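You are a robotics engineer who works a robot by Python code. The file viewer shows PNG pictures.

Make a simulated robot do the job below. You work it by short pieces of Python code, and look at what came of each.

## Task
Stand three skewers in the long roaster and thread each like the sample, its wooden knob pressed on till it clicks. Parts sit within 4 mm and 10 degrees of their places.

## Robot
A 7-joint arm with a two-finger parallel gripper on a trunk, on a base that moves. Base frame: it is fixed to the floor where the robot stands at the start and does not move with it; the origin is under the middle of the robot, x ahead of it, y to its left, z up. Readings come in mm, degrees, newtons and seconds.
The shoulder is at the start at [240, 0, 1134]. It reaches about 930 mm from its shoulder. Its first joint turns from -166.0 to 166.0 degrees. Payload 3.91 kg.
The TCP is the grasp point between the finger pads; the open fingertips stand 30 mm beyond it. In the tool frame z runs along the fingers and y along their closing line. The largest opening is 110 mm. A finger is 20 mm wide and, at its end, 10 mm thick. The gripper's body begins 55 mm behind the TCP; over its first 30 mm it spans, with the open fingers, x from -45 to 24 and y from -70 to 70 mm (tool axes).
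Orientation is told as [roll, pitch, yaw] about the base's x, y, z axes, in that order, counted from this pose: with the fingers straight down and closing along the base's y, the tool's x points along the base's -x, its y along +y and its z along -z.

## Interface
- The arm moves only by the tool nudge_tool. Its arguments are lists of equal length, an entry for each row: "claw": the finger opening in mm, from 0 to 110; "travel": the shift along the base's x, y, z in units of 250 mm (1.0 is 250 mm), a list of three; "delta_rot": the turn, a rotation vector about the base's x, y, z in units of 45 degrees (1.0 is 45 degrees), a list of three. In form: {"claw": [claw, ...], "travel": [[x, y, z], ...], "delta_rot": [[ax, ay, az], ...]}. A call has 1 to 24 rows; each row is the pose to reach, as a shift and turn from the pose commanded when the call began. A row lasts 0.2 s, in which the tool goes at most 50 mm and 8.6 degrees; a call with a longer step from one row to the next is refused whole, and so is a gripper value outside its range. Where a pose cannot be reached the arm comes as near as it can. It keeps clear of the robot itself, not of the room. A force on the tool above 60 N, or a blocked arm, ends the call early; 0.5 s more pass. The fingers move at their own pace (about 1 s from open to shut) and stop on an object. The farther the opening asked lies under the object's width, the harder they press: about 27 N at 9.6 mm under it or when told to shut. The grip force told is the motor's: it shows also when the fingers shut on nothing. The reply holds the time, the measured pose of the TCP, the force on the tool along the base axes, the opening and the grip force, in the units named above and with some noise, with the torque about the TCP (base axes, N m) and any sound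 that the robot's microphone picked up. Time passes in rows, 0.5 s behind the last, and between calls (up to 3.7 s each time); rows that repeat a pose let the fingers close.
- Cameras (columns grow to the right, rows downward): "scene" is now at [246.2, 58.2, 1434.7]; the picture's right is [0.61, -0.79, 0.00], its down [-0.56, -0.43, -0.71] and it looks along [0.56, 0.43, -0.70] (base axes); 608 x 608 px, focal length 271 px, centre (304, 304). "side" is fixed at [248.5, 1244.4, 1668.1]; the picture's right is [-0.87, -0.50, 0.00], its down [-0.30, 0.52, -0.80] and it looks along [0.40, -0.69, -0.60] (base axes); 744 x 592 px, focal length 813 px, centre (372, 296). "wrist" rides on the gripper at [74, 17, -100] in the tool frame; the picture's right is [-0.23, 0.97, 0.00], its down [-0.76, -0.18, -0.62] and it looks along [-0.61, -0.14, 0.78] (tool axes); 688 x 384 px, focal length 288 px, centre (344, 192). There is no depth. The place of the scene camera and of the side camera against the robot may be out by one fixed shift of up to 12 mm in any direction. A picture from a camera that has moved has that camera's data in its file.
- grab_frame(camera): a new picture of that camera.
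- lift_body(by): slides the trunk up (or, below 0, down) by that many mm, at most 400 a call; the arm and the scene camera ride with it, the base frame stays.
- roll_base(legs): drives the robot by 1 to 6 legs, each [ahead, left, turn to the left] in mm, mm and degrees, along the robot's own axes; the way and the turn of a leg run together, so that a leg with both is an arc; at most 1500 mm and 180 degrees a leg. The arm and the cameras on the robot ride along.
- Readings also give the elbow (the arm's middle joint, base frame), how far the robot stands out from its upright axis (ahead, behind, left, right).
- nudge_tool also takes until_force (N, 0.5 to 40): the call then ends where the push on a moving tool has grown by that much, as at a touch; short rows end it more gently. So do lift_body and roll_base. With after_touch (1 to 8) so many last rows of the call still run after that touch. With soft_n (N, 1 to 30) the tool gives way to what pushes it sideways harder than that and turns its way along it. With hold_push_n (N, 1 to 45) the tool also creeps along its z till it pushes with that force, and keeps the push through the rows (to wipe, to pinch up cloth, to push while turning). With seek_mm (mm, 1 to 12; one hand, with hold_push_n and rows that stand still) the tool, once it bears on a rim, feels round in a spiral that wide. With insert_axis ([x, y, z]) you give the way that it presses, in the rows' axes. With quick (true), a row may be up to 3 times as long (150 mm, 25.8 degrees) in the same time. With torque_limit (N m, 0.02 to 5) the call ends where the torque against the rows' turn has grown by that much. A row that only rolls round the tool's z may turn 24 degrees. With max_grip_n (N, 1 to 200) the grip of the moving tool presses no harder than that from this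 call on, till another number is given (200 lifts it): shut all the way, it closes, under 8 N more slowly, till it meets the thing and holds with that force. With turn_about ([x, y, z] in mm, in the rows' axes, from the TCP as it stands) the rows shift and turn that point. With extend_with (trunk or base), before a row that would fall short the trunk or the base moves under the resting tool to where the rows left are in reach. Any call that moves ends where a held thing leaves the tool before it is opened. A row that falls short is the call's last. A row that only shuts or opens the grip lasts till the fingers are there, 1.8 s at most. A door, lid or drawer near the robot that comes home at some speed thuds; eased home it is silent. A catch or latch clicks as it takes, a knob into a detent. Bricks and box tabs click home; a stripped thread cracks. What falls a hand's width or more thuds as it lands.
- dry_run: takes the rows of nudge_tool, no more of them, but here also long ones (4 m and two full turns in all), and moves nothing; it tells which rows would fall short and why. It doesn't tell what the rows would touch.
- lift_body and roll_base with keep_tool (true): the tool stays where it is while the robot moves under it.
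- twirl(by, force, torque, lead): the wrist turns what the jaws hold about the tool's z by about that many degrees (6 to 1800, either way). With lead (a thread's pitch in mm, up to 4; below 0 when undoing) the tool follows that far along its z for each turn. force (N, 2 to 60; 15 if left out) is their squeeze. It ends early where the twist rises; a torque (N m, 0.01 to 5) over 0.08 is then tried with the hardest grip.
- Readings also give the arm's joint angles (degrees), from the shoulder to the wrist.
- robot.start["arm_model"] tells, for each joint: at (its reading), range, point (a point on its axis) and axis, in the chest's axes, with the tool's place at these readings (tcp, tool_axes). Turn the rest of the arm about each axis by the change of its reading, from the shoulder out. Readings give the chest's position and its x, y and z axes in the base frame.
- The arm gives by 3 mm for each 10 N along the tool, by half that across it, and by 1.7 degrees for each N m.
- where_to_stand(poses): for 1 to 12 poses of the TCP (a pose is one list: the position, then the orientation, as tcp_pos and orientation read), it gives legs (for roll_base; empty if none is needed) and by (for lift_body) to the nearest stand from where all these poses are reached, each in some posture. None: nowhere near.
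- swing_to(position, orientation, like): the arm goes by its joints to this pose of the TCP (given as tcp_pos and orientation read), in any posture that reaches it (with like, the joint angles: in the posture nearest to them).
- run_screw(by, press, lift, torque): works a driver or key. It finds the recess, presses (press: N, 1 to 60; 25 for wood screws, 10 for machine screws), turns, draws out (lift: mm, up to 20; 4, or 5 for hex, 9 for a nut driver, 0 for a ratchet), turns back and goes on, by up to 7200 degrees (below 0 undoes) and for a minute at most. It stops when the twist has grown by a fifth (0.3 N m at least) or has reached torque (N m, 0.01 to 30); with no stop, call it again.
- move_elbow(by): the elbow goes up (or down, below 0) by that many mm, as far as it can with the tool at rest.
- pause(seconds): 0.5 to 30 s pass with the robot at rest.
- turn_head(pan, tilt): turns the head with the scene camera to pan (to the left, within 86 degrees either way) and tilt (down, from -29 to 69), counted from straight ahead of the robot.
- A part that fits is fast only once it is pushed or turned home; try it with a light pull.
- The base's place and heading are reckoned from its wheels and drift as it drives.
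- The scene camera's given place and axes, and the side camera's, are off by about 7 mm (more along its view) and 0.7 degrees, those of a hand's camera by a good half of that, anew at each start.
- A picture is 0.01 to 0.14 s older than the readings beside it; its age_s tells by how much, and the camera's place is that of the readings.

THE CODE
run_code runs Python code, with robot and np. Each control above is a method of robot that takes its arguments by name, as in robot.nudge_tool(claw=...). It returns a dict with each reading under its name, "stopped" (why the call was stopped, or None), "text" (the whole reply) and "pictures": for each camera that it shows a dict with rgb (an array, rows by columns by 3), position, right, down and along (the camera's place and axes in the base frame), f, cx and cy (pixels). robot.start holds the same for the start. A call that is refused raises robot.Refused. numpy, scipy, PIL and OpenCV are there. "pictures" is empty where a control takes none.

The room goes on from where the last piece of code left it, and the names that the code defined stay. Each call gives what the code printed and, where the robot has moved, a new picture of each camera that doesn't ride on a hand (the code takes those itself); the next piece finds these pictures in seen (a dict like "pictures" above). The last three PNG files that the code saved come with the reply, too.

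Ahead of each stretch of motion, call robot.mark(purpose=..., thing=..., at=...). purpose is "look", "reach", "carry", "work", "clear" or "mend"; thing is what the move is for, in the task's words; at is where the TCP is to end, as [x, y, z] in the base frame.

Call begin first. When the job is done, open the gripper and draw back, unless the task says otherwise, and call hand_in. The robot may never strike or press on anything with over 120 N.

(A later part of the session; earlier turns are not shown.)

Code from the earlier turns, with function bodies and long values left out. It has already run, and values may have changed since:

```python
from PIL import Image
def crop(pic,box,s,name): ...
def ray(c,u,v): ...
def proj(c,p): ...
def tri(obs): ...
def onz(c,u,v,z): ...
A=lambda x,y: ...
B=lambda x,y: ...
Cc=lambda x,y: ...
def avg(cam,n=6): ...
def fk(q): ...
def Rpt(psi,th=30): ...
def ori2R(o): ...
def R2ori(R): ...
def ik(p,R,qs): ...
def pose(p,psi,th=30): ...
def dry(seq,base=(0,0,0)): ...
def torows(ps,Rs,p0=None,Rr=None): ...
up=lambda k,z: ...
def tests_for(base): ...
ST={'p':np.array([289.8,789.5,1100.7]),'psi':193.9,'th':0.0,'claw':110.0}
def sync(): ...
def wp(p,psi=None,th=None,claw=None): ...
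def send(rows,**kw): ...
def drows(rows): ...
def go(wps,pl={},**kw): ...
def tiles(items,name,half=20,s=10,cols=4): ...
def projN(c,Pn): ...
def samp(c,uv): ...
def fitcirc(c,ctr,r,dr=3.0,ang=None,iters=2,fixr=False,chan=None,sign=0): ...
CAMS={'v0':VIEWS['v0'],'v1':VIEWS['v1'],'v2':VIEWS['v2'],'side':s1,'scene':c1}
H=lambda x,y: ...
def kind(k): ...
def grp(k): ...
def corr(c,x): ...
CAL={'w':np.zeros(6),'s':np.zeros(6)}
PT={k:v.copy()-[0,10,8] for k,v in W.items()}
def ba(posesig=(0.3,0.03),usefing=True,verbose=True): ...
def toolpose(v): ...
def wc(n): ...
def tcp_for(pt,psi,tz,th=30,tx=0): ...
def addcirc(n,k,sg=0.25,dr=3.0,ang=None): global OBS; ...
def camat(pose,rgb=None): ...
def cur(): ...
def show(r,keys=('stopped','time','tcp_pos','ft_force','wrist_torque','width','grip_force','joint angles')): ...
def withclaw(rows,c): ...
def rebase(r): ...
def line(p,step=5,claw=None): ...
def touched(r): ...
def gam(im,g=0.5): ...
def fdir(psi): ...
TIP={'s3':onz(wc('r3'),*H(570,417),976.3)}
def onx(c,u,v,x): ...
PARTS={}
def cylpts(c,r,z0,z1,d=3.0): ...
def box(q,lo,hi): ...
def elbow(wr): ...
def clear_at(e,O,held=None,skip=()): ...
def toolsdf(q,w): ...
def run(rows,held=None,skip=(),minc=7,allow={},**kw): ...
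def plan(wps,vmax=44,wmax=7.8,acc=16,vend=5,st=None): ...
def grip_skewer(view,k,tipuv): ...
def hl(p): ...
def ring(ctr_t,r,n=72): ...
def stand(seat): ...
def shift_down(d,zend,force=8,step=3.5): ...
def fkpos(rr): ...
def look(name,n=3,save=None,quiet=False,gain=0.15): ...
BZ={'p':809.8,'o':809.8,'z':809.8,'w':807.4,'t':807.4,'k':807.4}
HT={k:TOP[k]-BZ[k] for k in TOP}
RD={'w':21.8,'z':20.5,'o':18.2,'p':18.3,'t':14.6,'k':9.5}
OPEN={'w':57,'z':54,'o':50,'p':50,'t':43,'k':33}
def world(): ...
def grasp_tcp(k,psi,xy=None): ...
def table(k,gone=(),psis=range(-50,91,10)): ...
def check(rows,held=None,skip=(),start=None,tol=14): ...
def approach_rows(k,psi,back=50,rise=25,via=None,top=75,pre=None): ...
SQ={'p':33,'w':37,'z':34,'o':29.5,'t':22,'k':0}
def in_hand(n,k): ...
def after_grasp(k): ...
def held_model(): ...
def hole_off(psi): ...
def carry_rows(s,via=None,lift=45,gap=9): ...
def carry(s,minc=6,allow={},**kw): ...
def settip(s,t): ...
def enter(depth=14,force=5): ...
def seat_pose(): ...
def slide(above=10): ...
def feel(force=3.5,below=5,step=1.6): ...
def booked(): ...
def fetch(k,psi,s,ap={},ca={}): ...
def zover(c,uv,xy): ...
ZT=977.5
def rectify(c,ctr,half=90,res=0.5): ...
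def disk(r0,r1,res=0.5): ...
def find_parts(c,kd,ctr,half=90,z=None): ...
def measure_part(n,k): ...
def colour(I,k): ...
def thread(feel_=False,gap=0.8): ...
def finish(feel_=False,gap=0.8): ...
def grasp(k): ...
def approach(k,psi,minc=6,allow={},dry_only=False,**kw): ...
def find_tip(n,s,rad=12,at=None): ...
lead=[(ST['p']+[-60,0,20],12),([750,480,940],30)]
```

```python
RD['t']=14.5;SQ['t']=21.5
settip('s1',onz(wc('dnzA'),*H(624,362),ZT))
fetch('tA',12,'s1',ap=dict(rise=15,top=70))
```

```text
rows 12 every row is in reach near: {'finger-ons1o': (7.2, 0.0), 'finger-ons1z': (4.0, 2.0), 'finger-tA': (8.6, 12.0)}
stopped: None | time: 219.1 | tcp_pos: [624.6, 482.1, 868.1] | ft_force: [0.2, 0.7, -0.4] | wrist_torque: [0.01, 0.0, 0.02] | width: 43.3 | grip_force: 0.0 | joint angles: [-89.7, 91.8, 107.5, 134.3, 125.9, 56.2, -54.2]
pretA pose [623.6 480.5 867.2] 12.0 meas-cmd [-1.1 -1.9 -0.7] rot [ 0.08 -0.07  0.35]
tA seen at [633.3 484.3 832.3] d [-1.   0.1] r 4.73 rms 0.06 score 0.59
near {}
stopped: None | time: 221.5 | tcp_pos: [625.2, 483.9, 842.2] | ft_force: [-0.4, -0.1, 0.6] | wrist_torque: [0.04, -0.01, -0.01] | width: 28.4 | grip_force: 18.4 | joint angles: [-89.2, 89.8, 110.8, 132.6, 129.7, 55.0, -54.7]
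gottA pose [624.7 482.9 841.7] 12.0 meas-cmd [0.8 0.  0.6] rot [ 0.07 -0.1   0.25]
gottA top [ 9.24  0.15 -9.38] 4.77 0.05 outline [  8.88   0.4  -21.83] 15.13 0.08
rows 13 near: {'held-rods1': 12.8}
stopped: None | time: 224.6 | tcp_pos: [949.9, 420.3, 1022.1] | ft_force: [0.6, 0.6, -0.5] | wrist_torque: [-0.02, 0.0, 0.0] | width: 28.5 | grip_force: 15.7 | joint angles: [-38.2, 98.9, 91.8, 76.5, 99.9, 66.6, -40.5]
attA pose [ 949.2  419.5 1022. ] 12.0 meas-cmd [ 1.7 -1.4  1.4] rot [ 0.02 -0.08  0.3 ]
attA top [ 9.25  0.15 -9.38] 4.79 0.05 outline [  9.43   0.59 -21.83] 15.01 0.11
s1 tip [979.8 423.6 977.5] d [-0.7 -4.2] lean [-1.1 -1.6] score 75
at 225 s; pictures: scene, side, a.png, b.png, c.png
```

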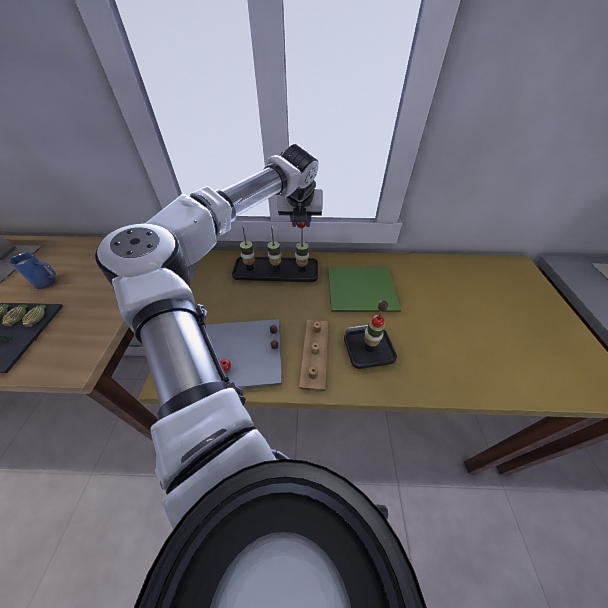

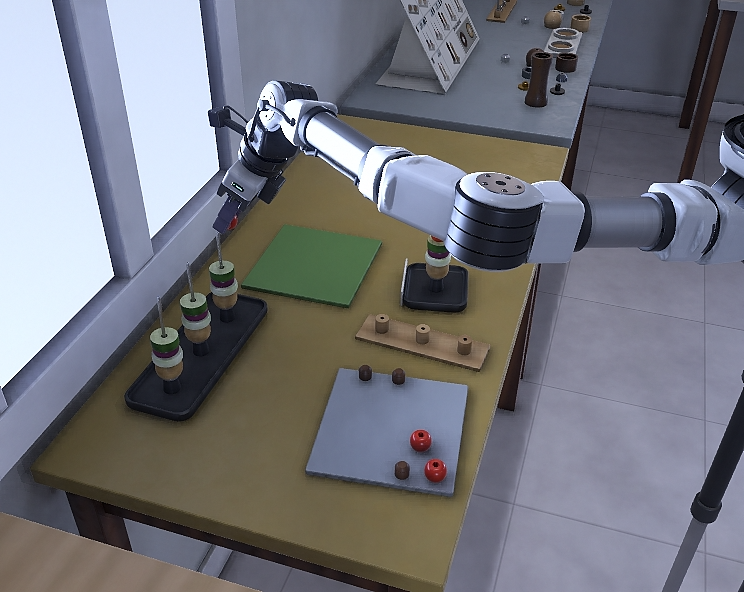

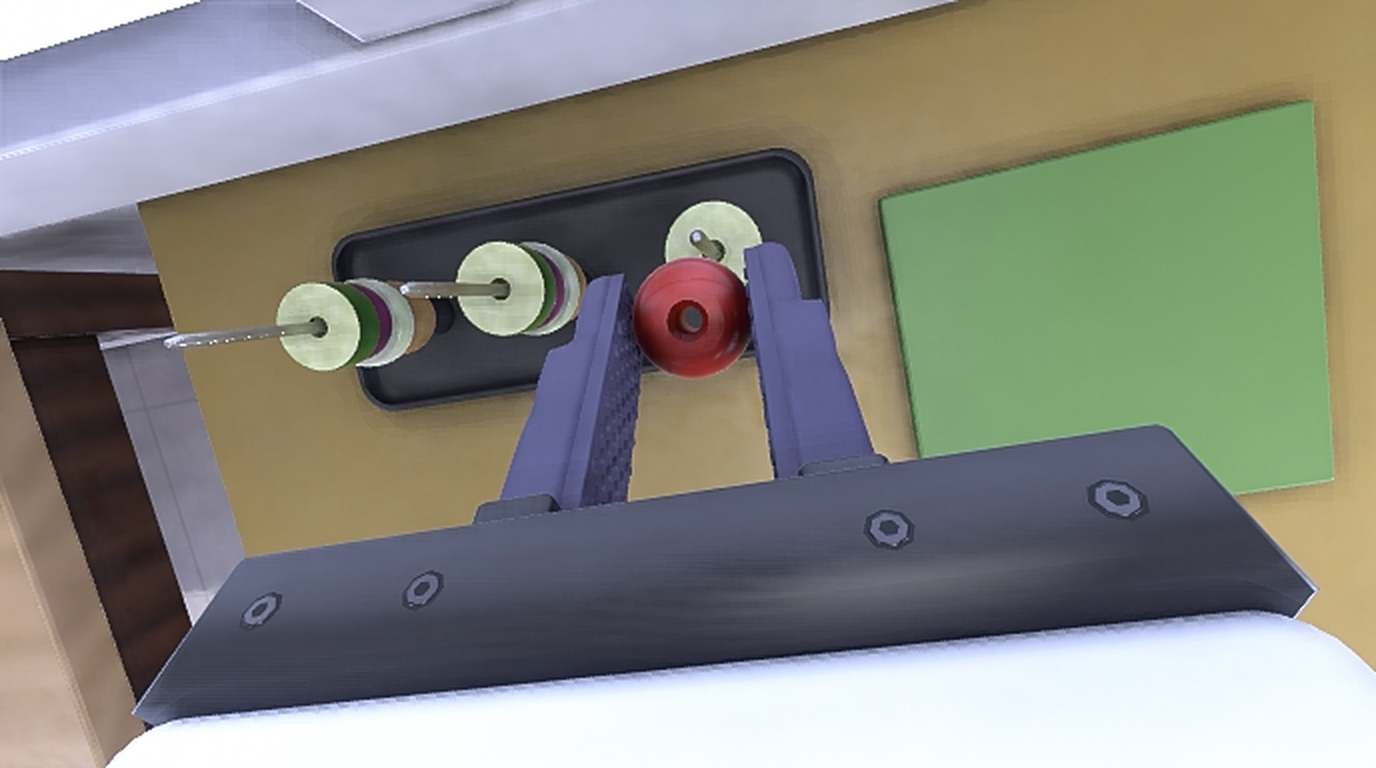

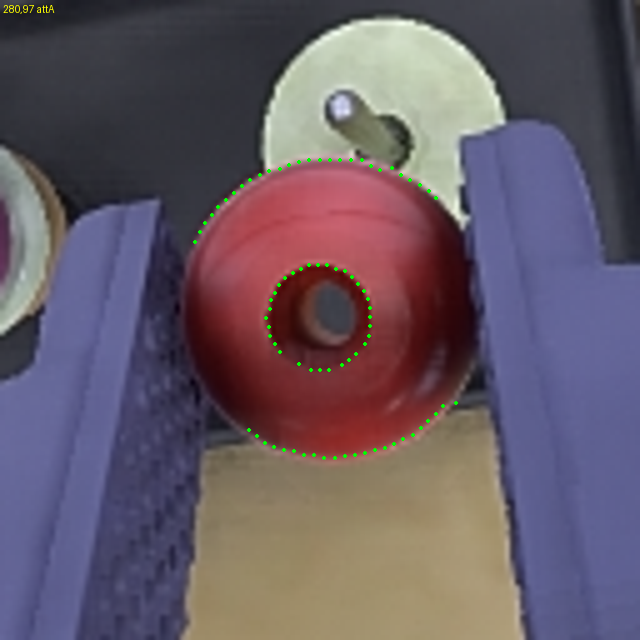

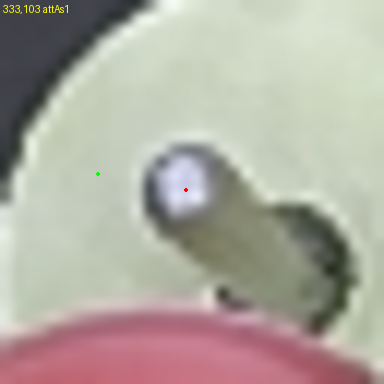

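```python
settip('s2',onz(wc('attA'),*H(403,290),ZT));RD['t']=14.8
thread(feel_=True)
booked();approach('tC',2,dry_only=True,rise=10,top=70)
rows,g=approach_rows('tC',2,rise=10,top=70);print(drows(np.vstack([rows,np.r_[g,2,30,43]])))
```

```text
s1 tip [979.8 423.6 977.5] d [-0.7 -4.2] lean [-1.1 -1.6] score 75
stopped: None | time: 226.8 | tcp_pos: [968.9, 423.2, 996.6] | ft_force: [0.3, 0.2, -0.6] | wrist_torque: [-0.01, -0.06, 0.02] | width: 28.5 | grip_force: 15.9 | joint angles: [-35.1, 96.5, 93.3, 71.2, 101.0, 64.5, -38.5]
intA top [ 9.29  0.16 -9.38] 4.77 0.05 outline [  9.11   0.55 -21.83] 15.35 0.07
stopped: None | time: 228.0 | tcp_pos: [973.0, 424.9, 947.1] | ft_force: [-0.1, -0.2, 0.3] | wrist_torque: [-0.03, 0.02, 0.01] | width: 28.5 | grip_force: 16.3 | joint angles: [-34.6, 92.8, 96.0, 70.3, 104.0, 60.9, -39.3]
stopped: stopped in row 7: the force on the tool changed by as much as was asked; the commanded pose now lies on the row's line, as far along as the tool got | time: 230.1 | tcp_pos: [972.5, 423.7, 941.1] | ft_force: [0.8, -0.7, -0.3] | wrist_torque: [0.01, 0.01, 0.03] | width: 28.5 | grip_force: 16.1 | joint angles: [-34.6, 92.3, 96.4, 70.6, 104.5, 60.5, -39.8]
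  >> ["stopped in row 7: the force on the tool changed by as much as was asked; the commanded pose now lies on the row's line, as far along as the tool got"]
ended -2.1 above the reckoned seat
dntA pose [972.  423.2 940.5] 12.0 meas-cmd [0.3 0.1 0.2] rot [ 0.08 -0.06  0.34]
rows 15 every row is in reach near: {'finger-ons1z': (1.3, 0.0), 'finger-ons1t': (4.2, 1.0), 'finger-tC': (8.4, 15.0)}
every row is in reach
at 230 s; pictures: scene, side, c.png, a.png, b.png
```

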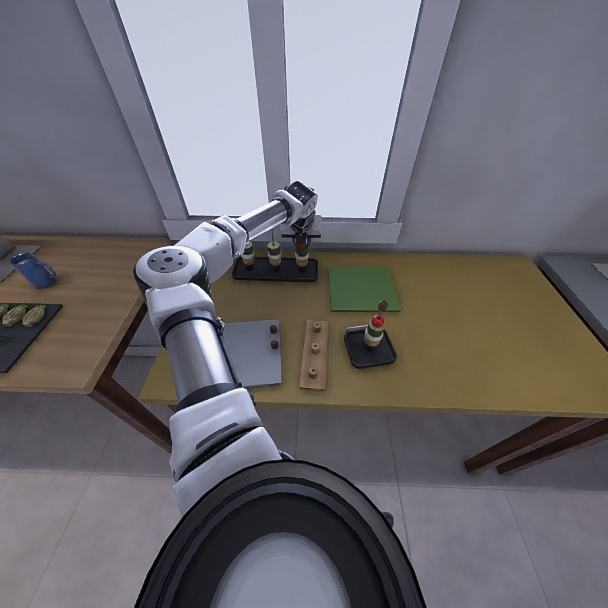

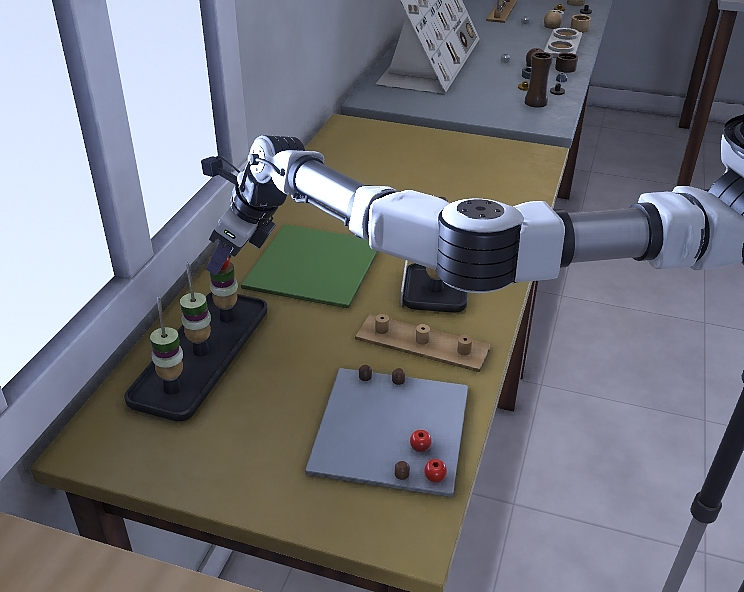

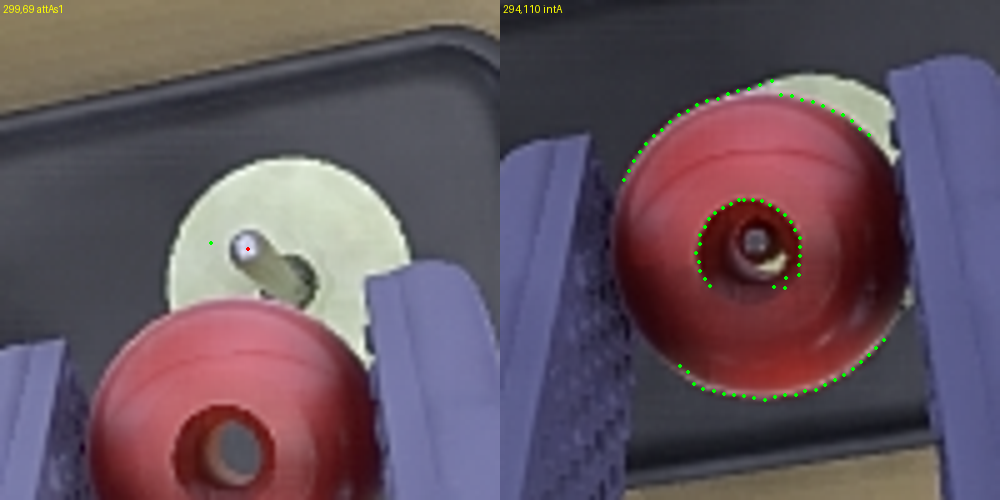

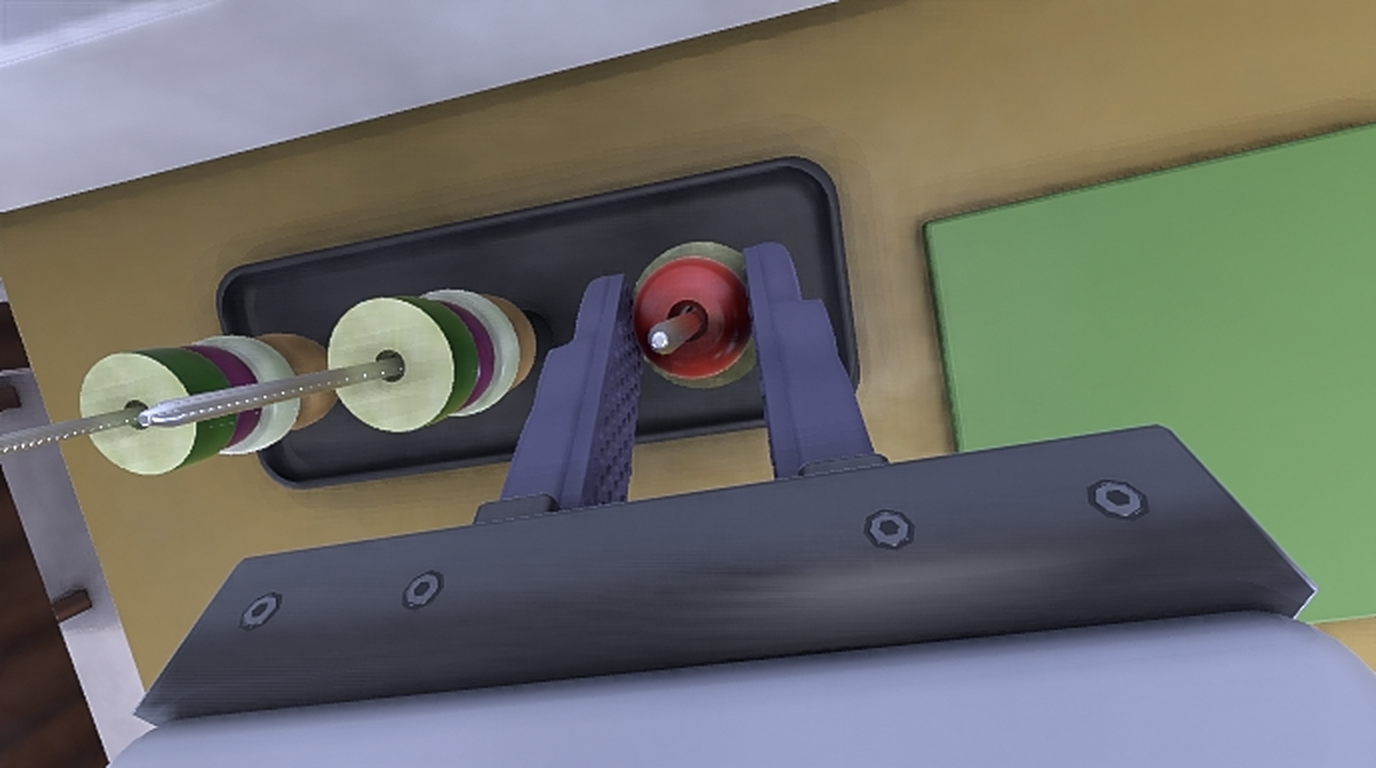

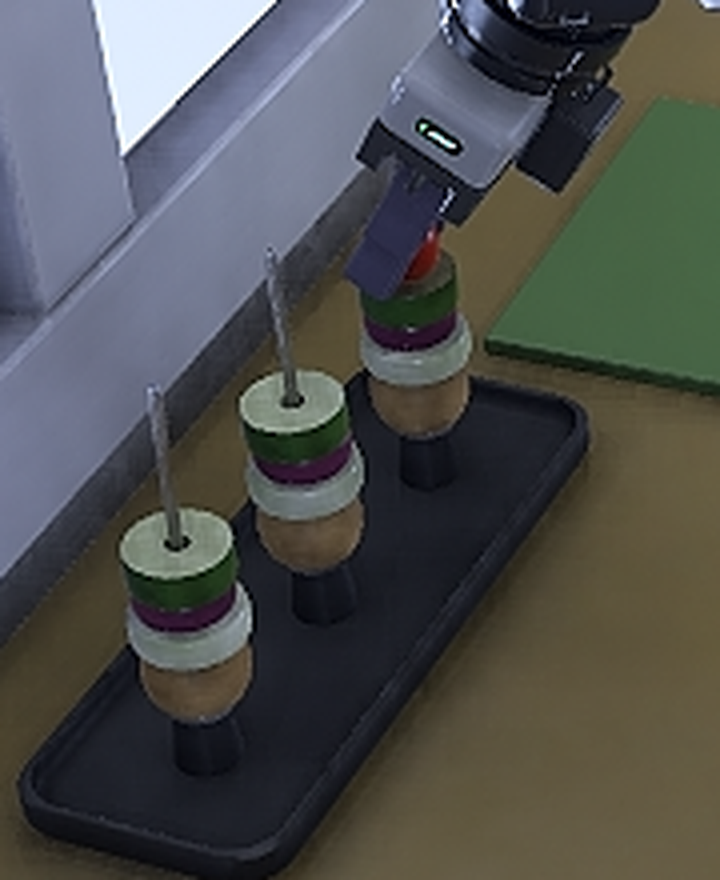

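```python
HT['z']-=1.5
settip('s1',onz(wc('dntA'),*H(659,340),ZT));print(TIP['s1'])
print(approach('tC',2,dry_only=True,rise=10,top=70))
crop(avg('wrist'),(0,0,688,384),2,'a.png')
sd=avg('side');crop(sd,(100,150,450,450),3,'b.png')
```

```text
[980.8782614  424.18477919 977.5       ]
rows 15 every row is in reach near: {'finger-ons1z': (2.8, 0.0), 'finger-ons1t': (4.2, 1.0), 'finger-tC': (8.4, 15.0)}
True
at 230 s; pictures: scene, side, a.png, b.png
```

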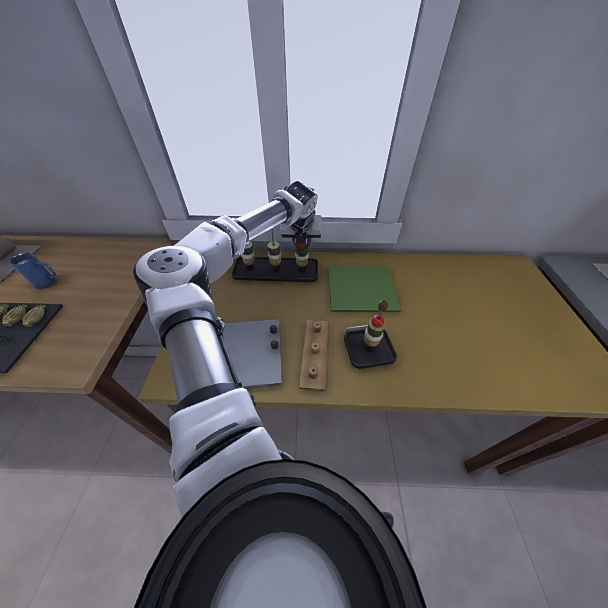

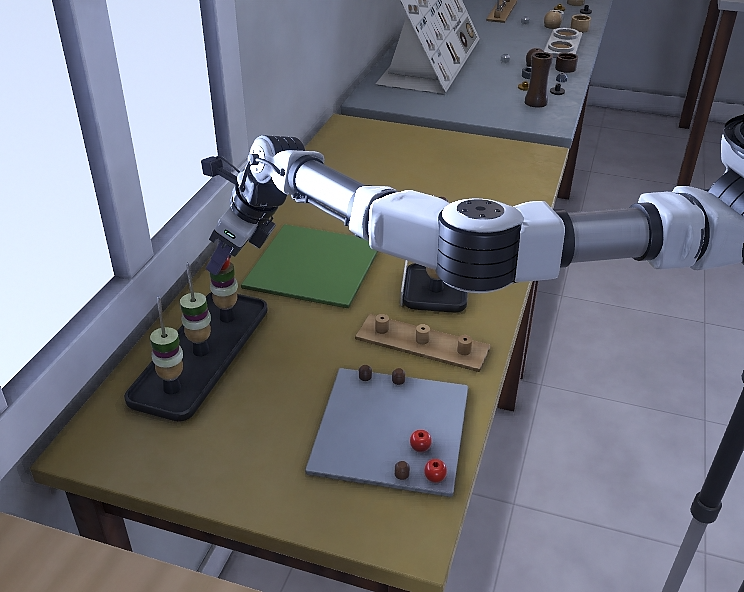

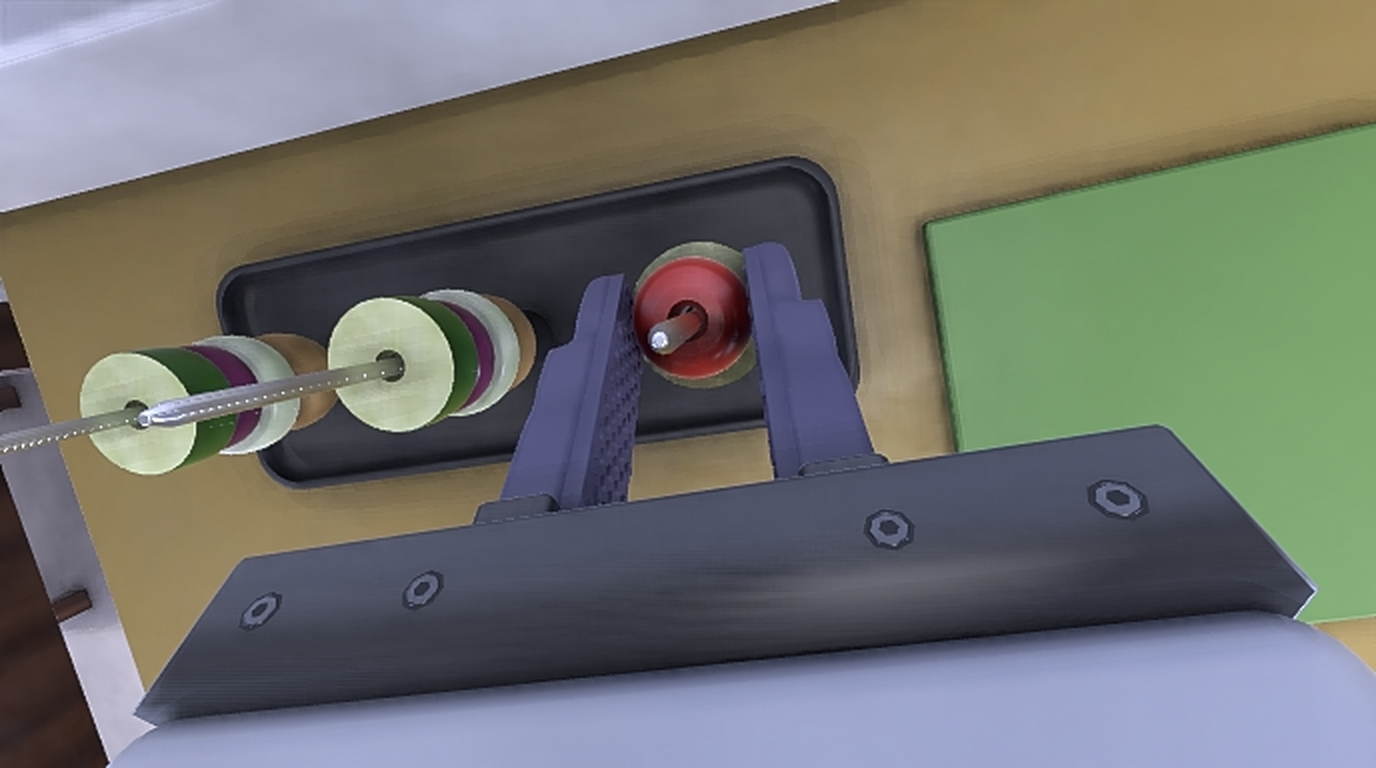

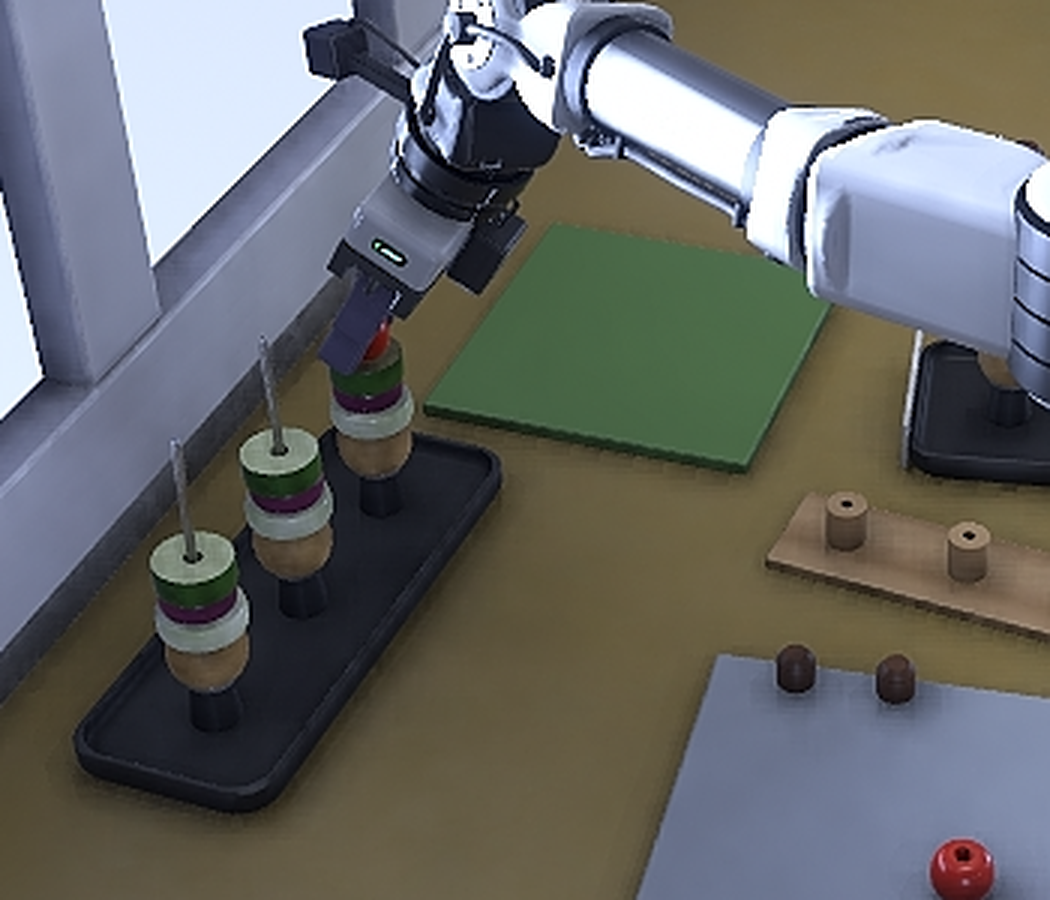

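```python
fetch('tC',2,'s2',ap=dict(rise=10,top=70))
```

```text
rows 15 every row is in reach near: {'finger-ons1z': (2.8, 0.0), 'finger-ons1t': (4.2, 1.0), 'finger-tC': (8.4, 15.0)}
stopped: None | time: 234.4 | tcp_pos: [519.2, 558.0, 869.9] | ft_force: [-0.1, -0.5, -0.6] | wrist_torque: [0.0, 0.0, -0.02] | width: 43.4 | grip_force: 0.0 | joint angles: [-112.9, 94.7, 108.2, 133.5, 106.3, 44.1, -13.3]
pretC pose [520.2 557.8 869.2] 2.0 meas-cmd [-1.1 -0.6  1.6] rot [ 0.1  -0.1   0.37]
tC seen at [530.3 558.9 832.3] d [-0.9  0.3] r 4.75 rms 0.04 score 0.58
near {'finger-tB': 12.5}
stopped: None | time: 236.9 | tcp_pos: [519.0, 560.0, 840.4] | ft_force: [-0.1, -1.0, 2.3] | wrist_torque: [-0.03, -0.03, 0.0] | width: 27.0 | grip_force: 15.3 | joint angles: [-112.2, 91.8, 111.9, 131.8, 110.7, 43.0, -13.6]
gottC pose [520.2 558.6 840.5] 2.0 meas-cmd [-0.6 -0.3  0.2] rot [-0.   -0.18  0.29]
gottC top [ 9.28  0.03 -8.22] 4.76 0.05 outline [  8.91   0.38 -20.67] 15.09 0.06
rows 15 near: {'held-rods2': 12.9}
stopped: None | time: 240.4 | tcp_pos: [932.0, 505.2, 1016.2] | ft_force: [-0.5, -1.2, -0.7] | wrist_torque: [-0.04, 0.0, -0.05] | width: 27.0 | grip_force: 15.2 | joint angles: [-44.8, 100.2, 94.4, 74.2, 94.9, 62.6, -33.4]
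attC pose [ 931.8  504.9 1016.8] 14.0 meas-cmd [ 1.7 -0.4 -3.2] rot [-0.22 -0.13  0.34]
attC top [ 9.28  0.04 -8.22] 4.76 0.05 outline [  9.35   0.51 -20.67] 15.01 0.09
s2 tip [964.1 512.9 977.5] d [ 1.  -0.6] lean [ 0.  -1.1] score 103
at 240 s; pictures: scene, side, a.png, b.png, c.png
```

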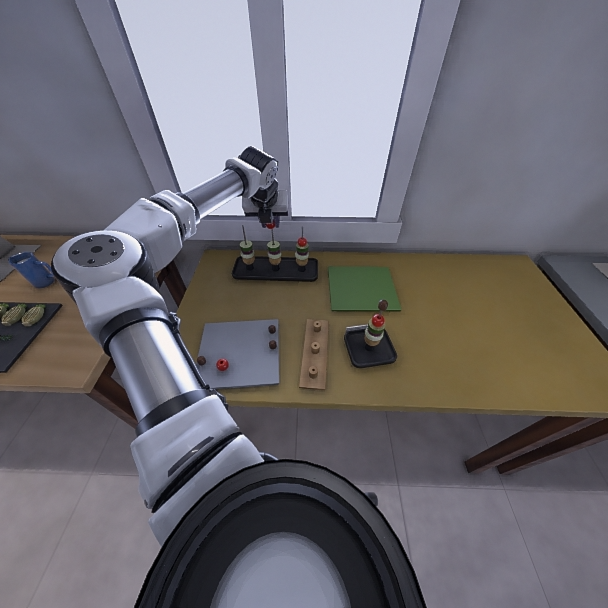

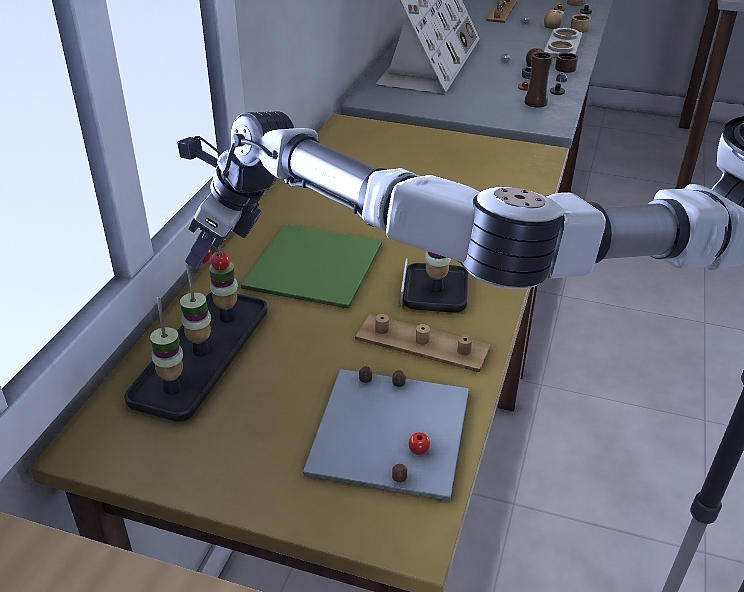

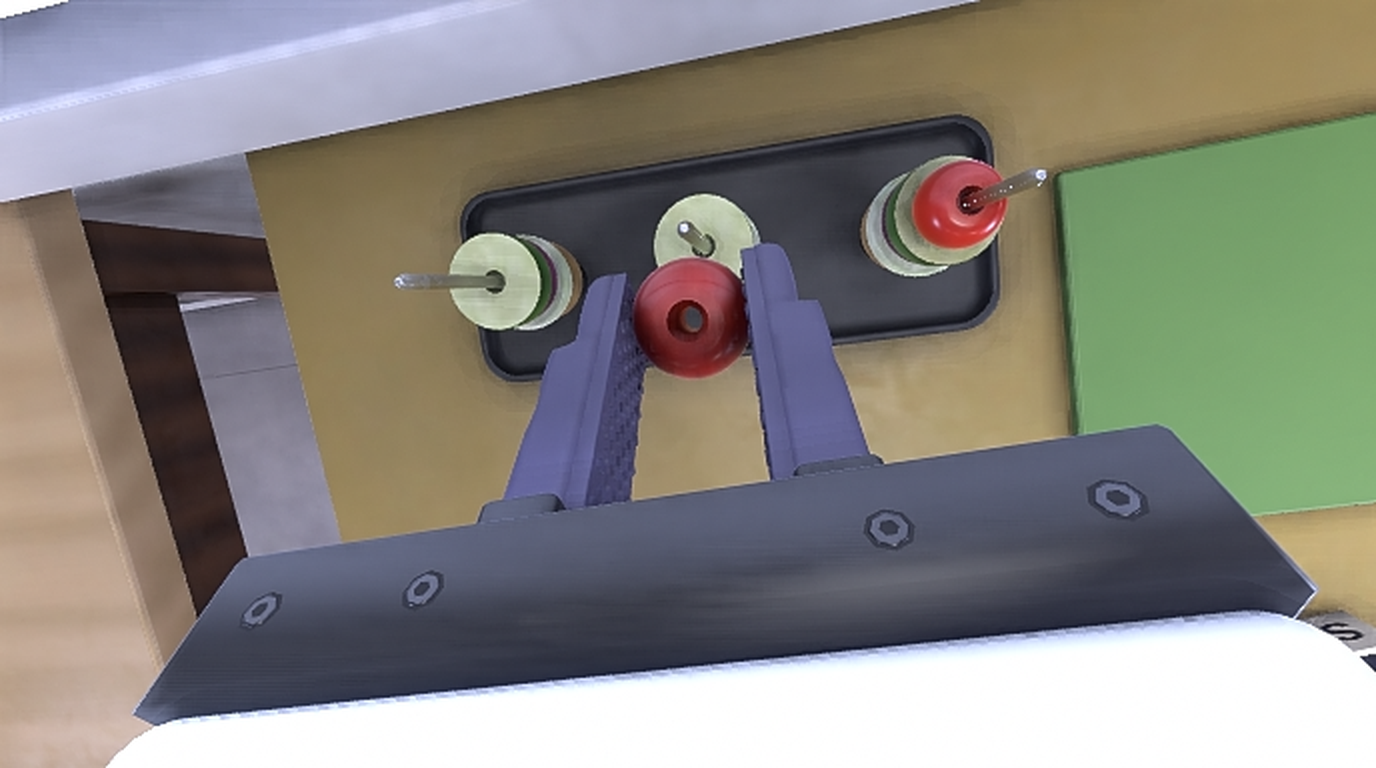

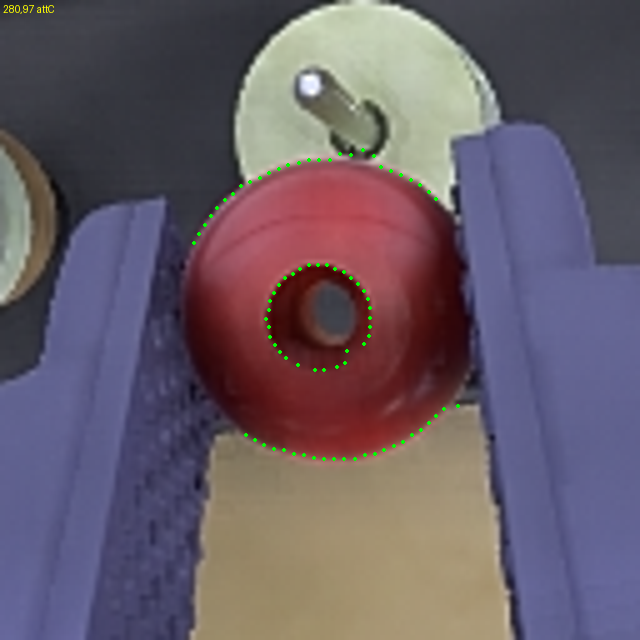

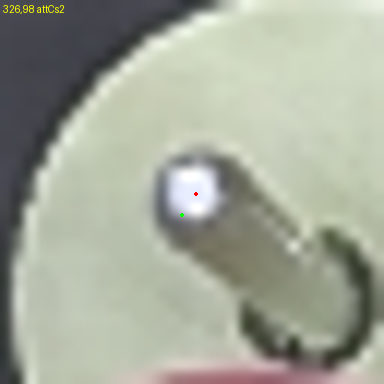

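```python
thread(gap=0.8)
```

```text
s2 tip [964.1 512.9 977.5] d [ 1.  -0.6] lean [ 0.  -1.1] score 103
stopped: None | time: 242.9 | tcp_pos: [956.5, 511.4, 995.4] | ft_force: [-0.4, -0.1, -0.1] | wrist_torque: [0.01, 0.02, 0.02] | width: 27.0 | grip_force: 14.8 | joint angles: [-40.7, 97.7, 95.5, 66.9, 95.2, 61.2, -30.1]
intC top [ 9.29  0.05 -8.22] 4.75 0.04 outline [  9.15   0.4  -20.67] 15.29 0.08
stopped: None | time: 244.1 | tcp_pos: [955.2, 512.9, 942.1] | ft_force: [-0.8, -1.0, -0.1] | wrist_torque: [0.0, -0.02, 0.01] | width: 27.0 | grip_force: 14.6 | joint angles: [-40.6, 93.8, 98.4, 67.2, 98.5, 57.2, -31.6]
dntC pose [955.6 512.  941.3] 14.0 meas-cmd [0.5 0.5 0.8] rot [-0.16 -0.15  0.34]
at 244 s; pictures: scene, side, c.png, a.png, b.png
```

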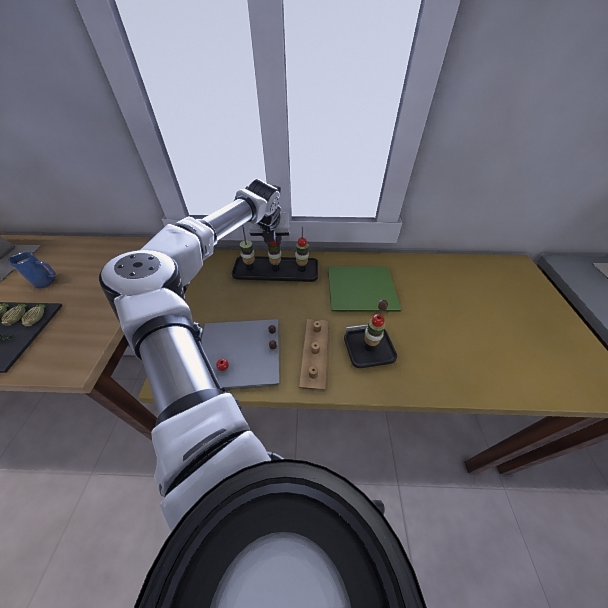

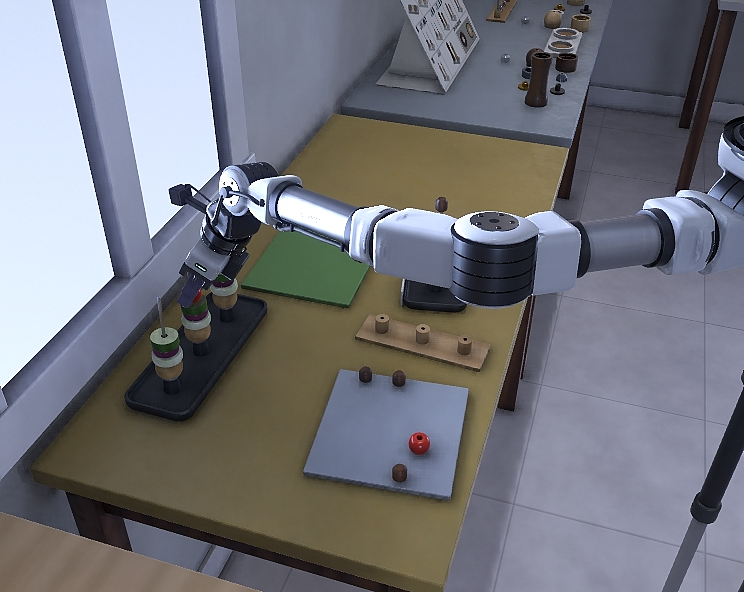

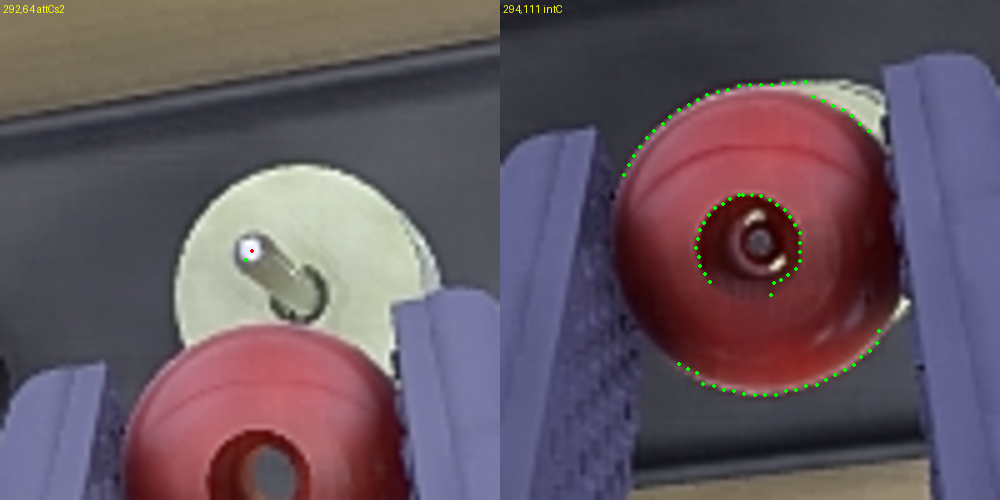

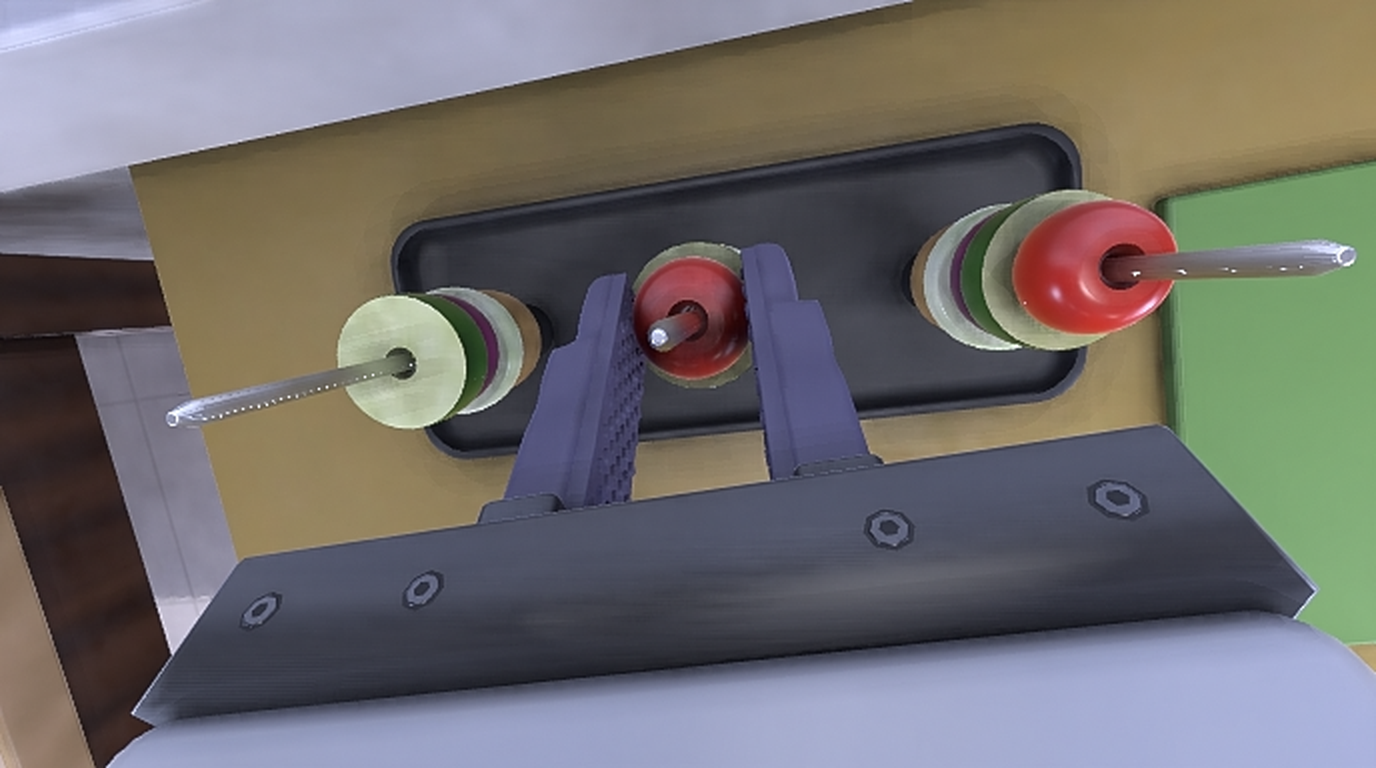

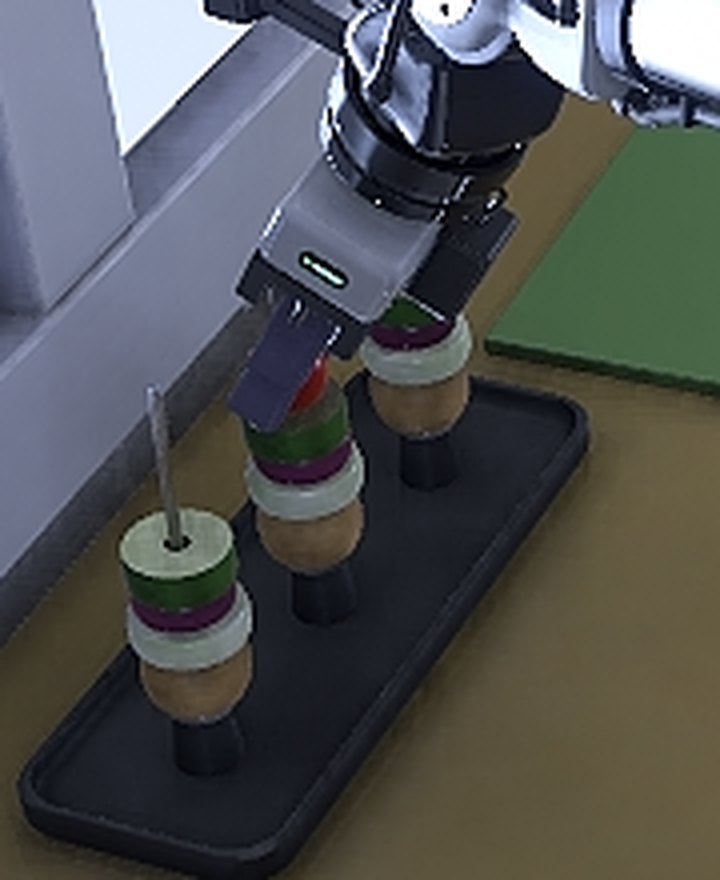

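```python
sd=avg('side',6);cs=corr(sd,CAL['s'])
its=[]
for k in PARTS:
    z=BZ[k[0]]+HT[k[0]]/2;u=proj(cs,np.r_[PARTS[k],z]);its.append((gam(sd['rgb'],.8),u,[u],k))
tiles(its,'b.png',half=20,s=8,cols=4)
for n in ['pretC','gottC']:
    c=wc(n)
    for k in ['tB','kC','kB','kA']:
        try:
            f=find_parts(c,k[0],PARTS[k],half=30);print(n,k,[(q[0].round(1),round(q[1],2),round(q[2],2),round(float(q[4]),2)) for q in f])
        except Exception as e: print(n,k,e)
Image.fromarray(np.vstack([CAMS['pretC']['rgb'],CAMS['gottC']['rgb']])).resize((1376,1536),Image.BICUBIC).save('a.png')
print(PARTS)
```

```text
pretC tB [(array([571.5, 521.3, 832.3]), np.float64(4.73), 0.04, 0.65)]
pretC kC [(array([569.8, 579.8, 819.6]), np.float64(11.59), 0.37, 0.86)]
pretC kB []
pretC kA []
gottC tB [(array([570.5, 526.6, 832.3]), np.float64(4.75), 0.04, 0.64)]
gottC kC [(array([571.5, 586.2, 819.6]), np.float64(10.35), 0.06, 0.81)]
gottC kB []
gottC kA []
{'tB': array([572.05271551, 521.24323315]), 'kA': array([707.78229123, 439.35711414]), 'kB': array([660.03977388, 420.76393565]), 'kC': array([569.83010426, 579.47174303])}
at 244 s; pictures: b.png, a.png
```

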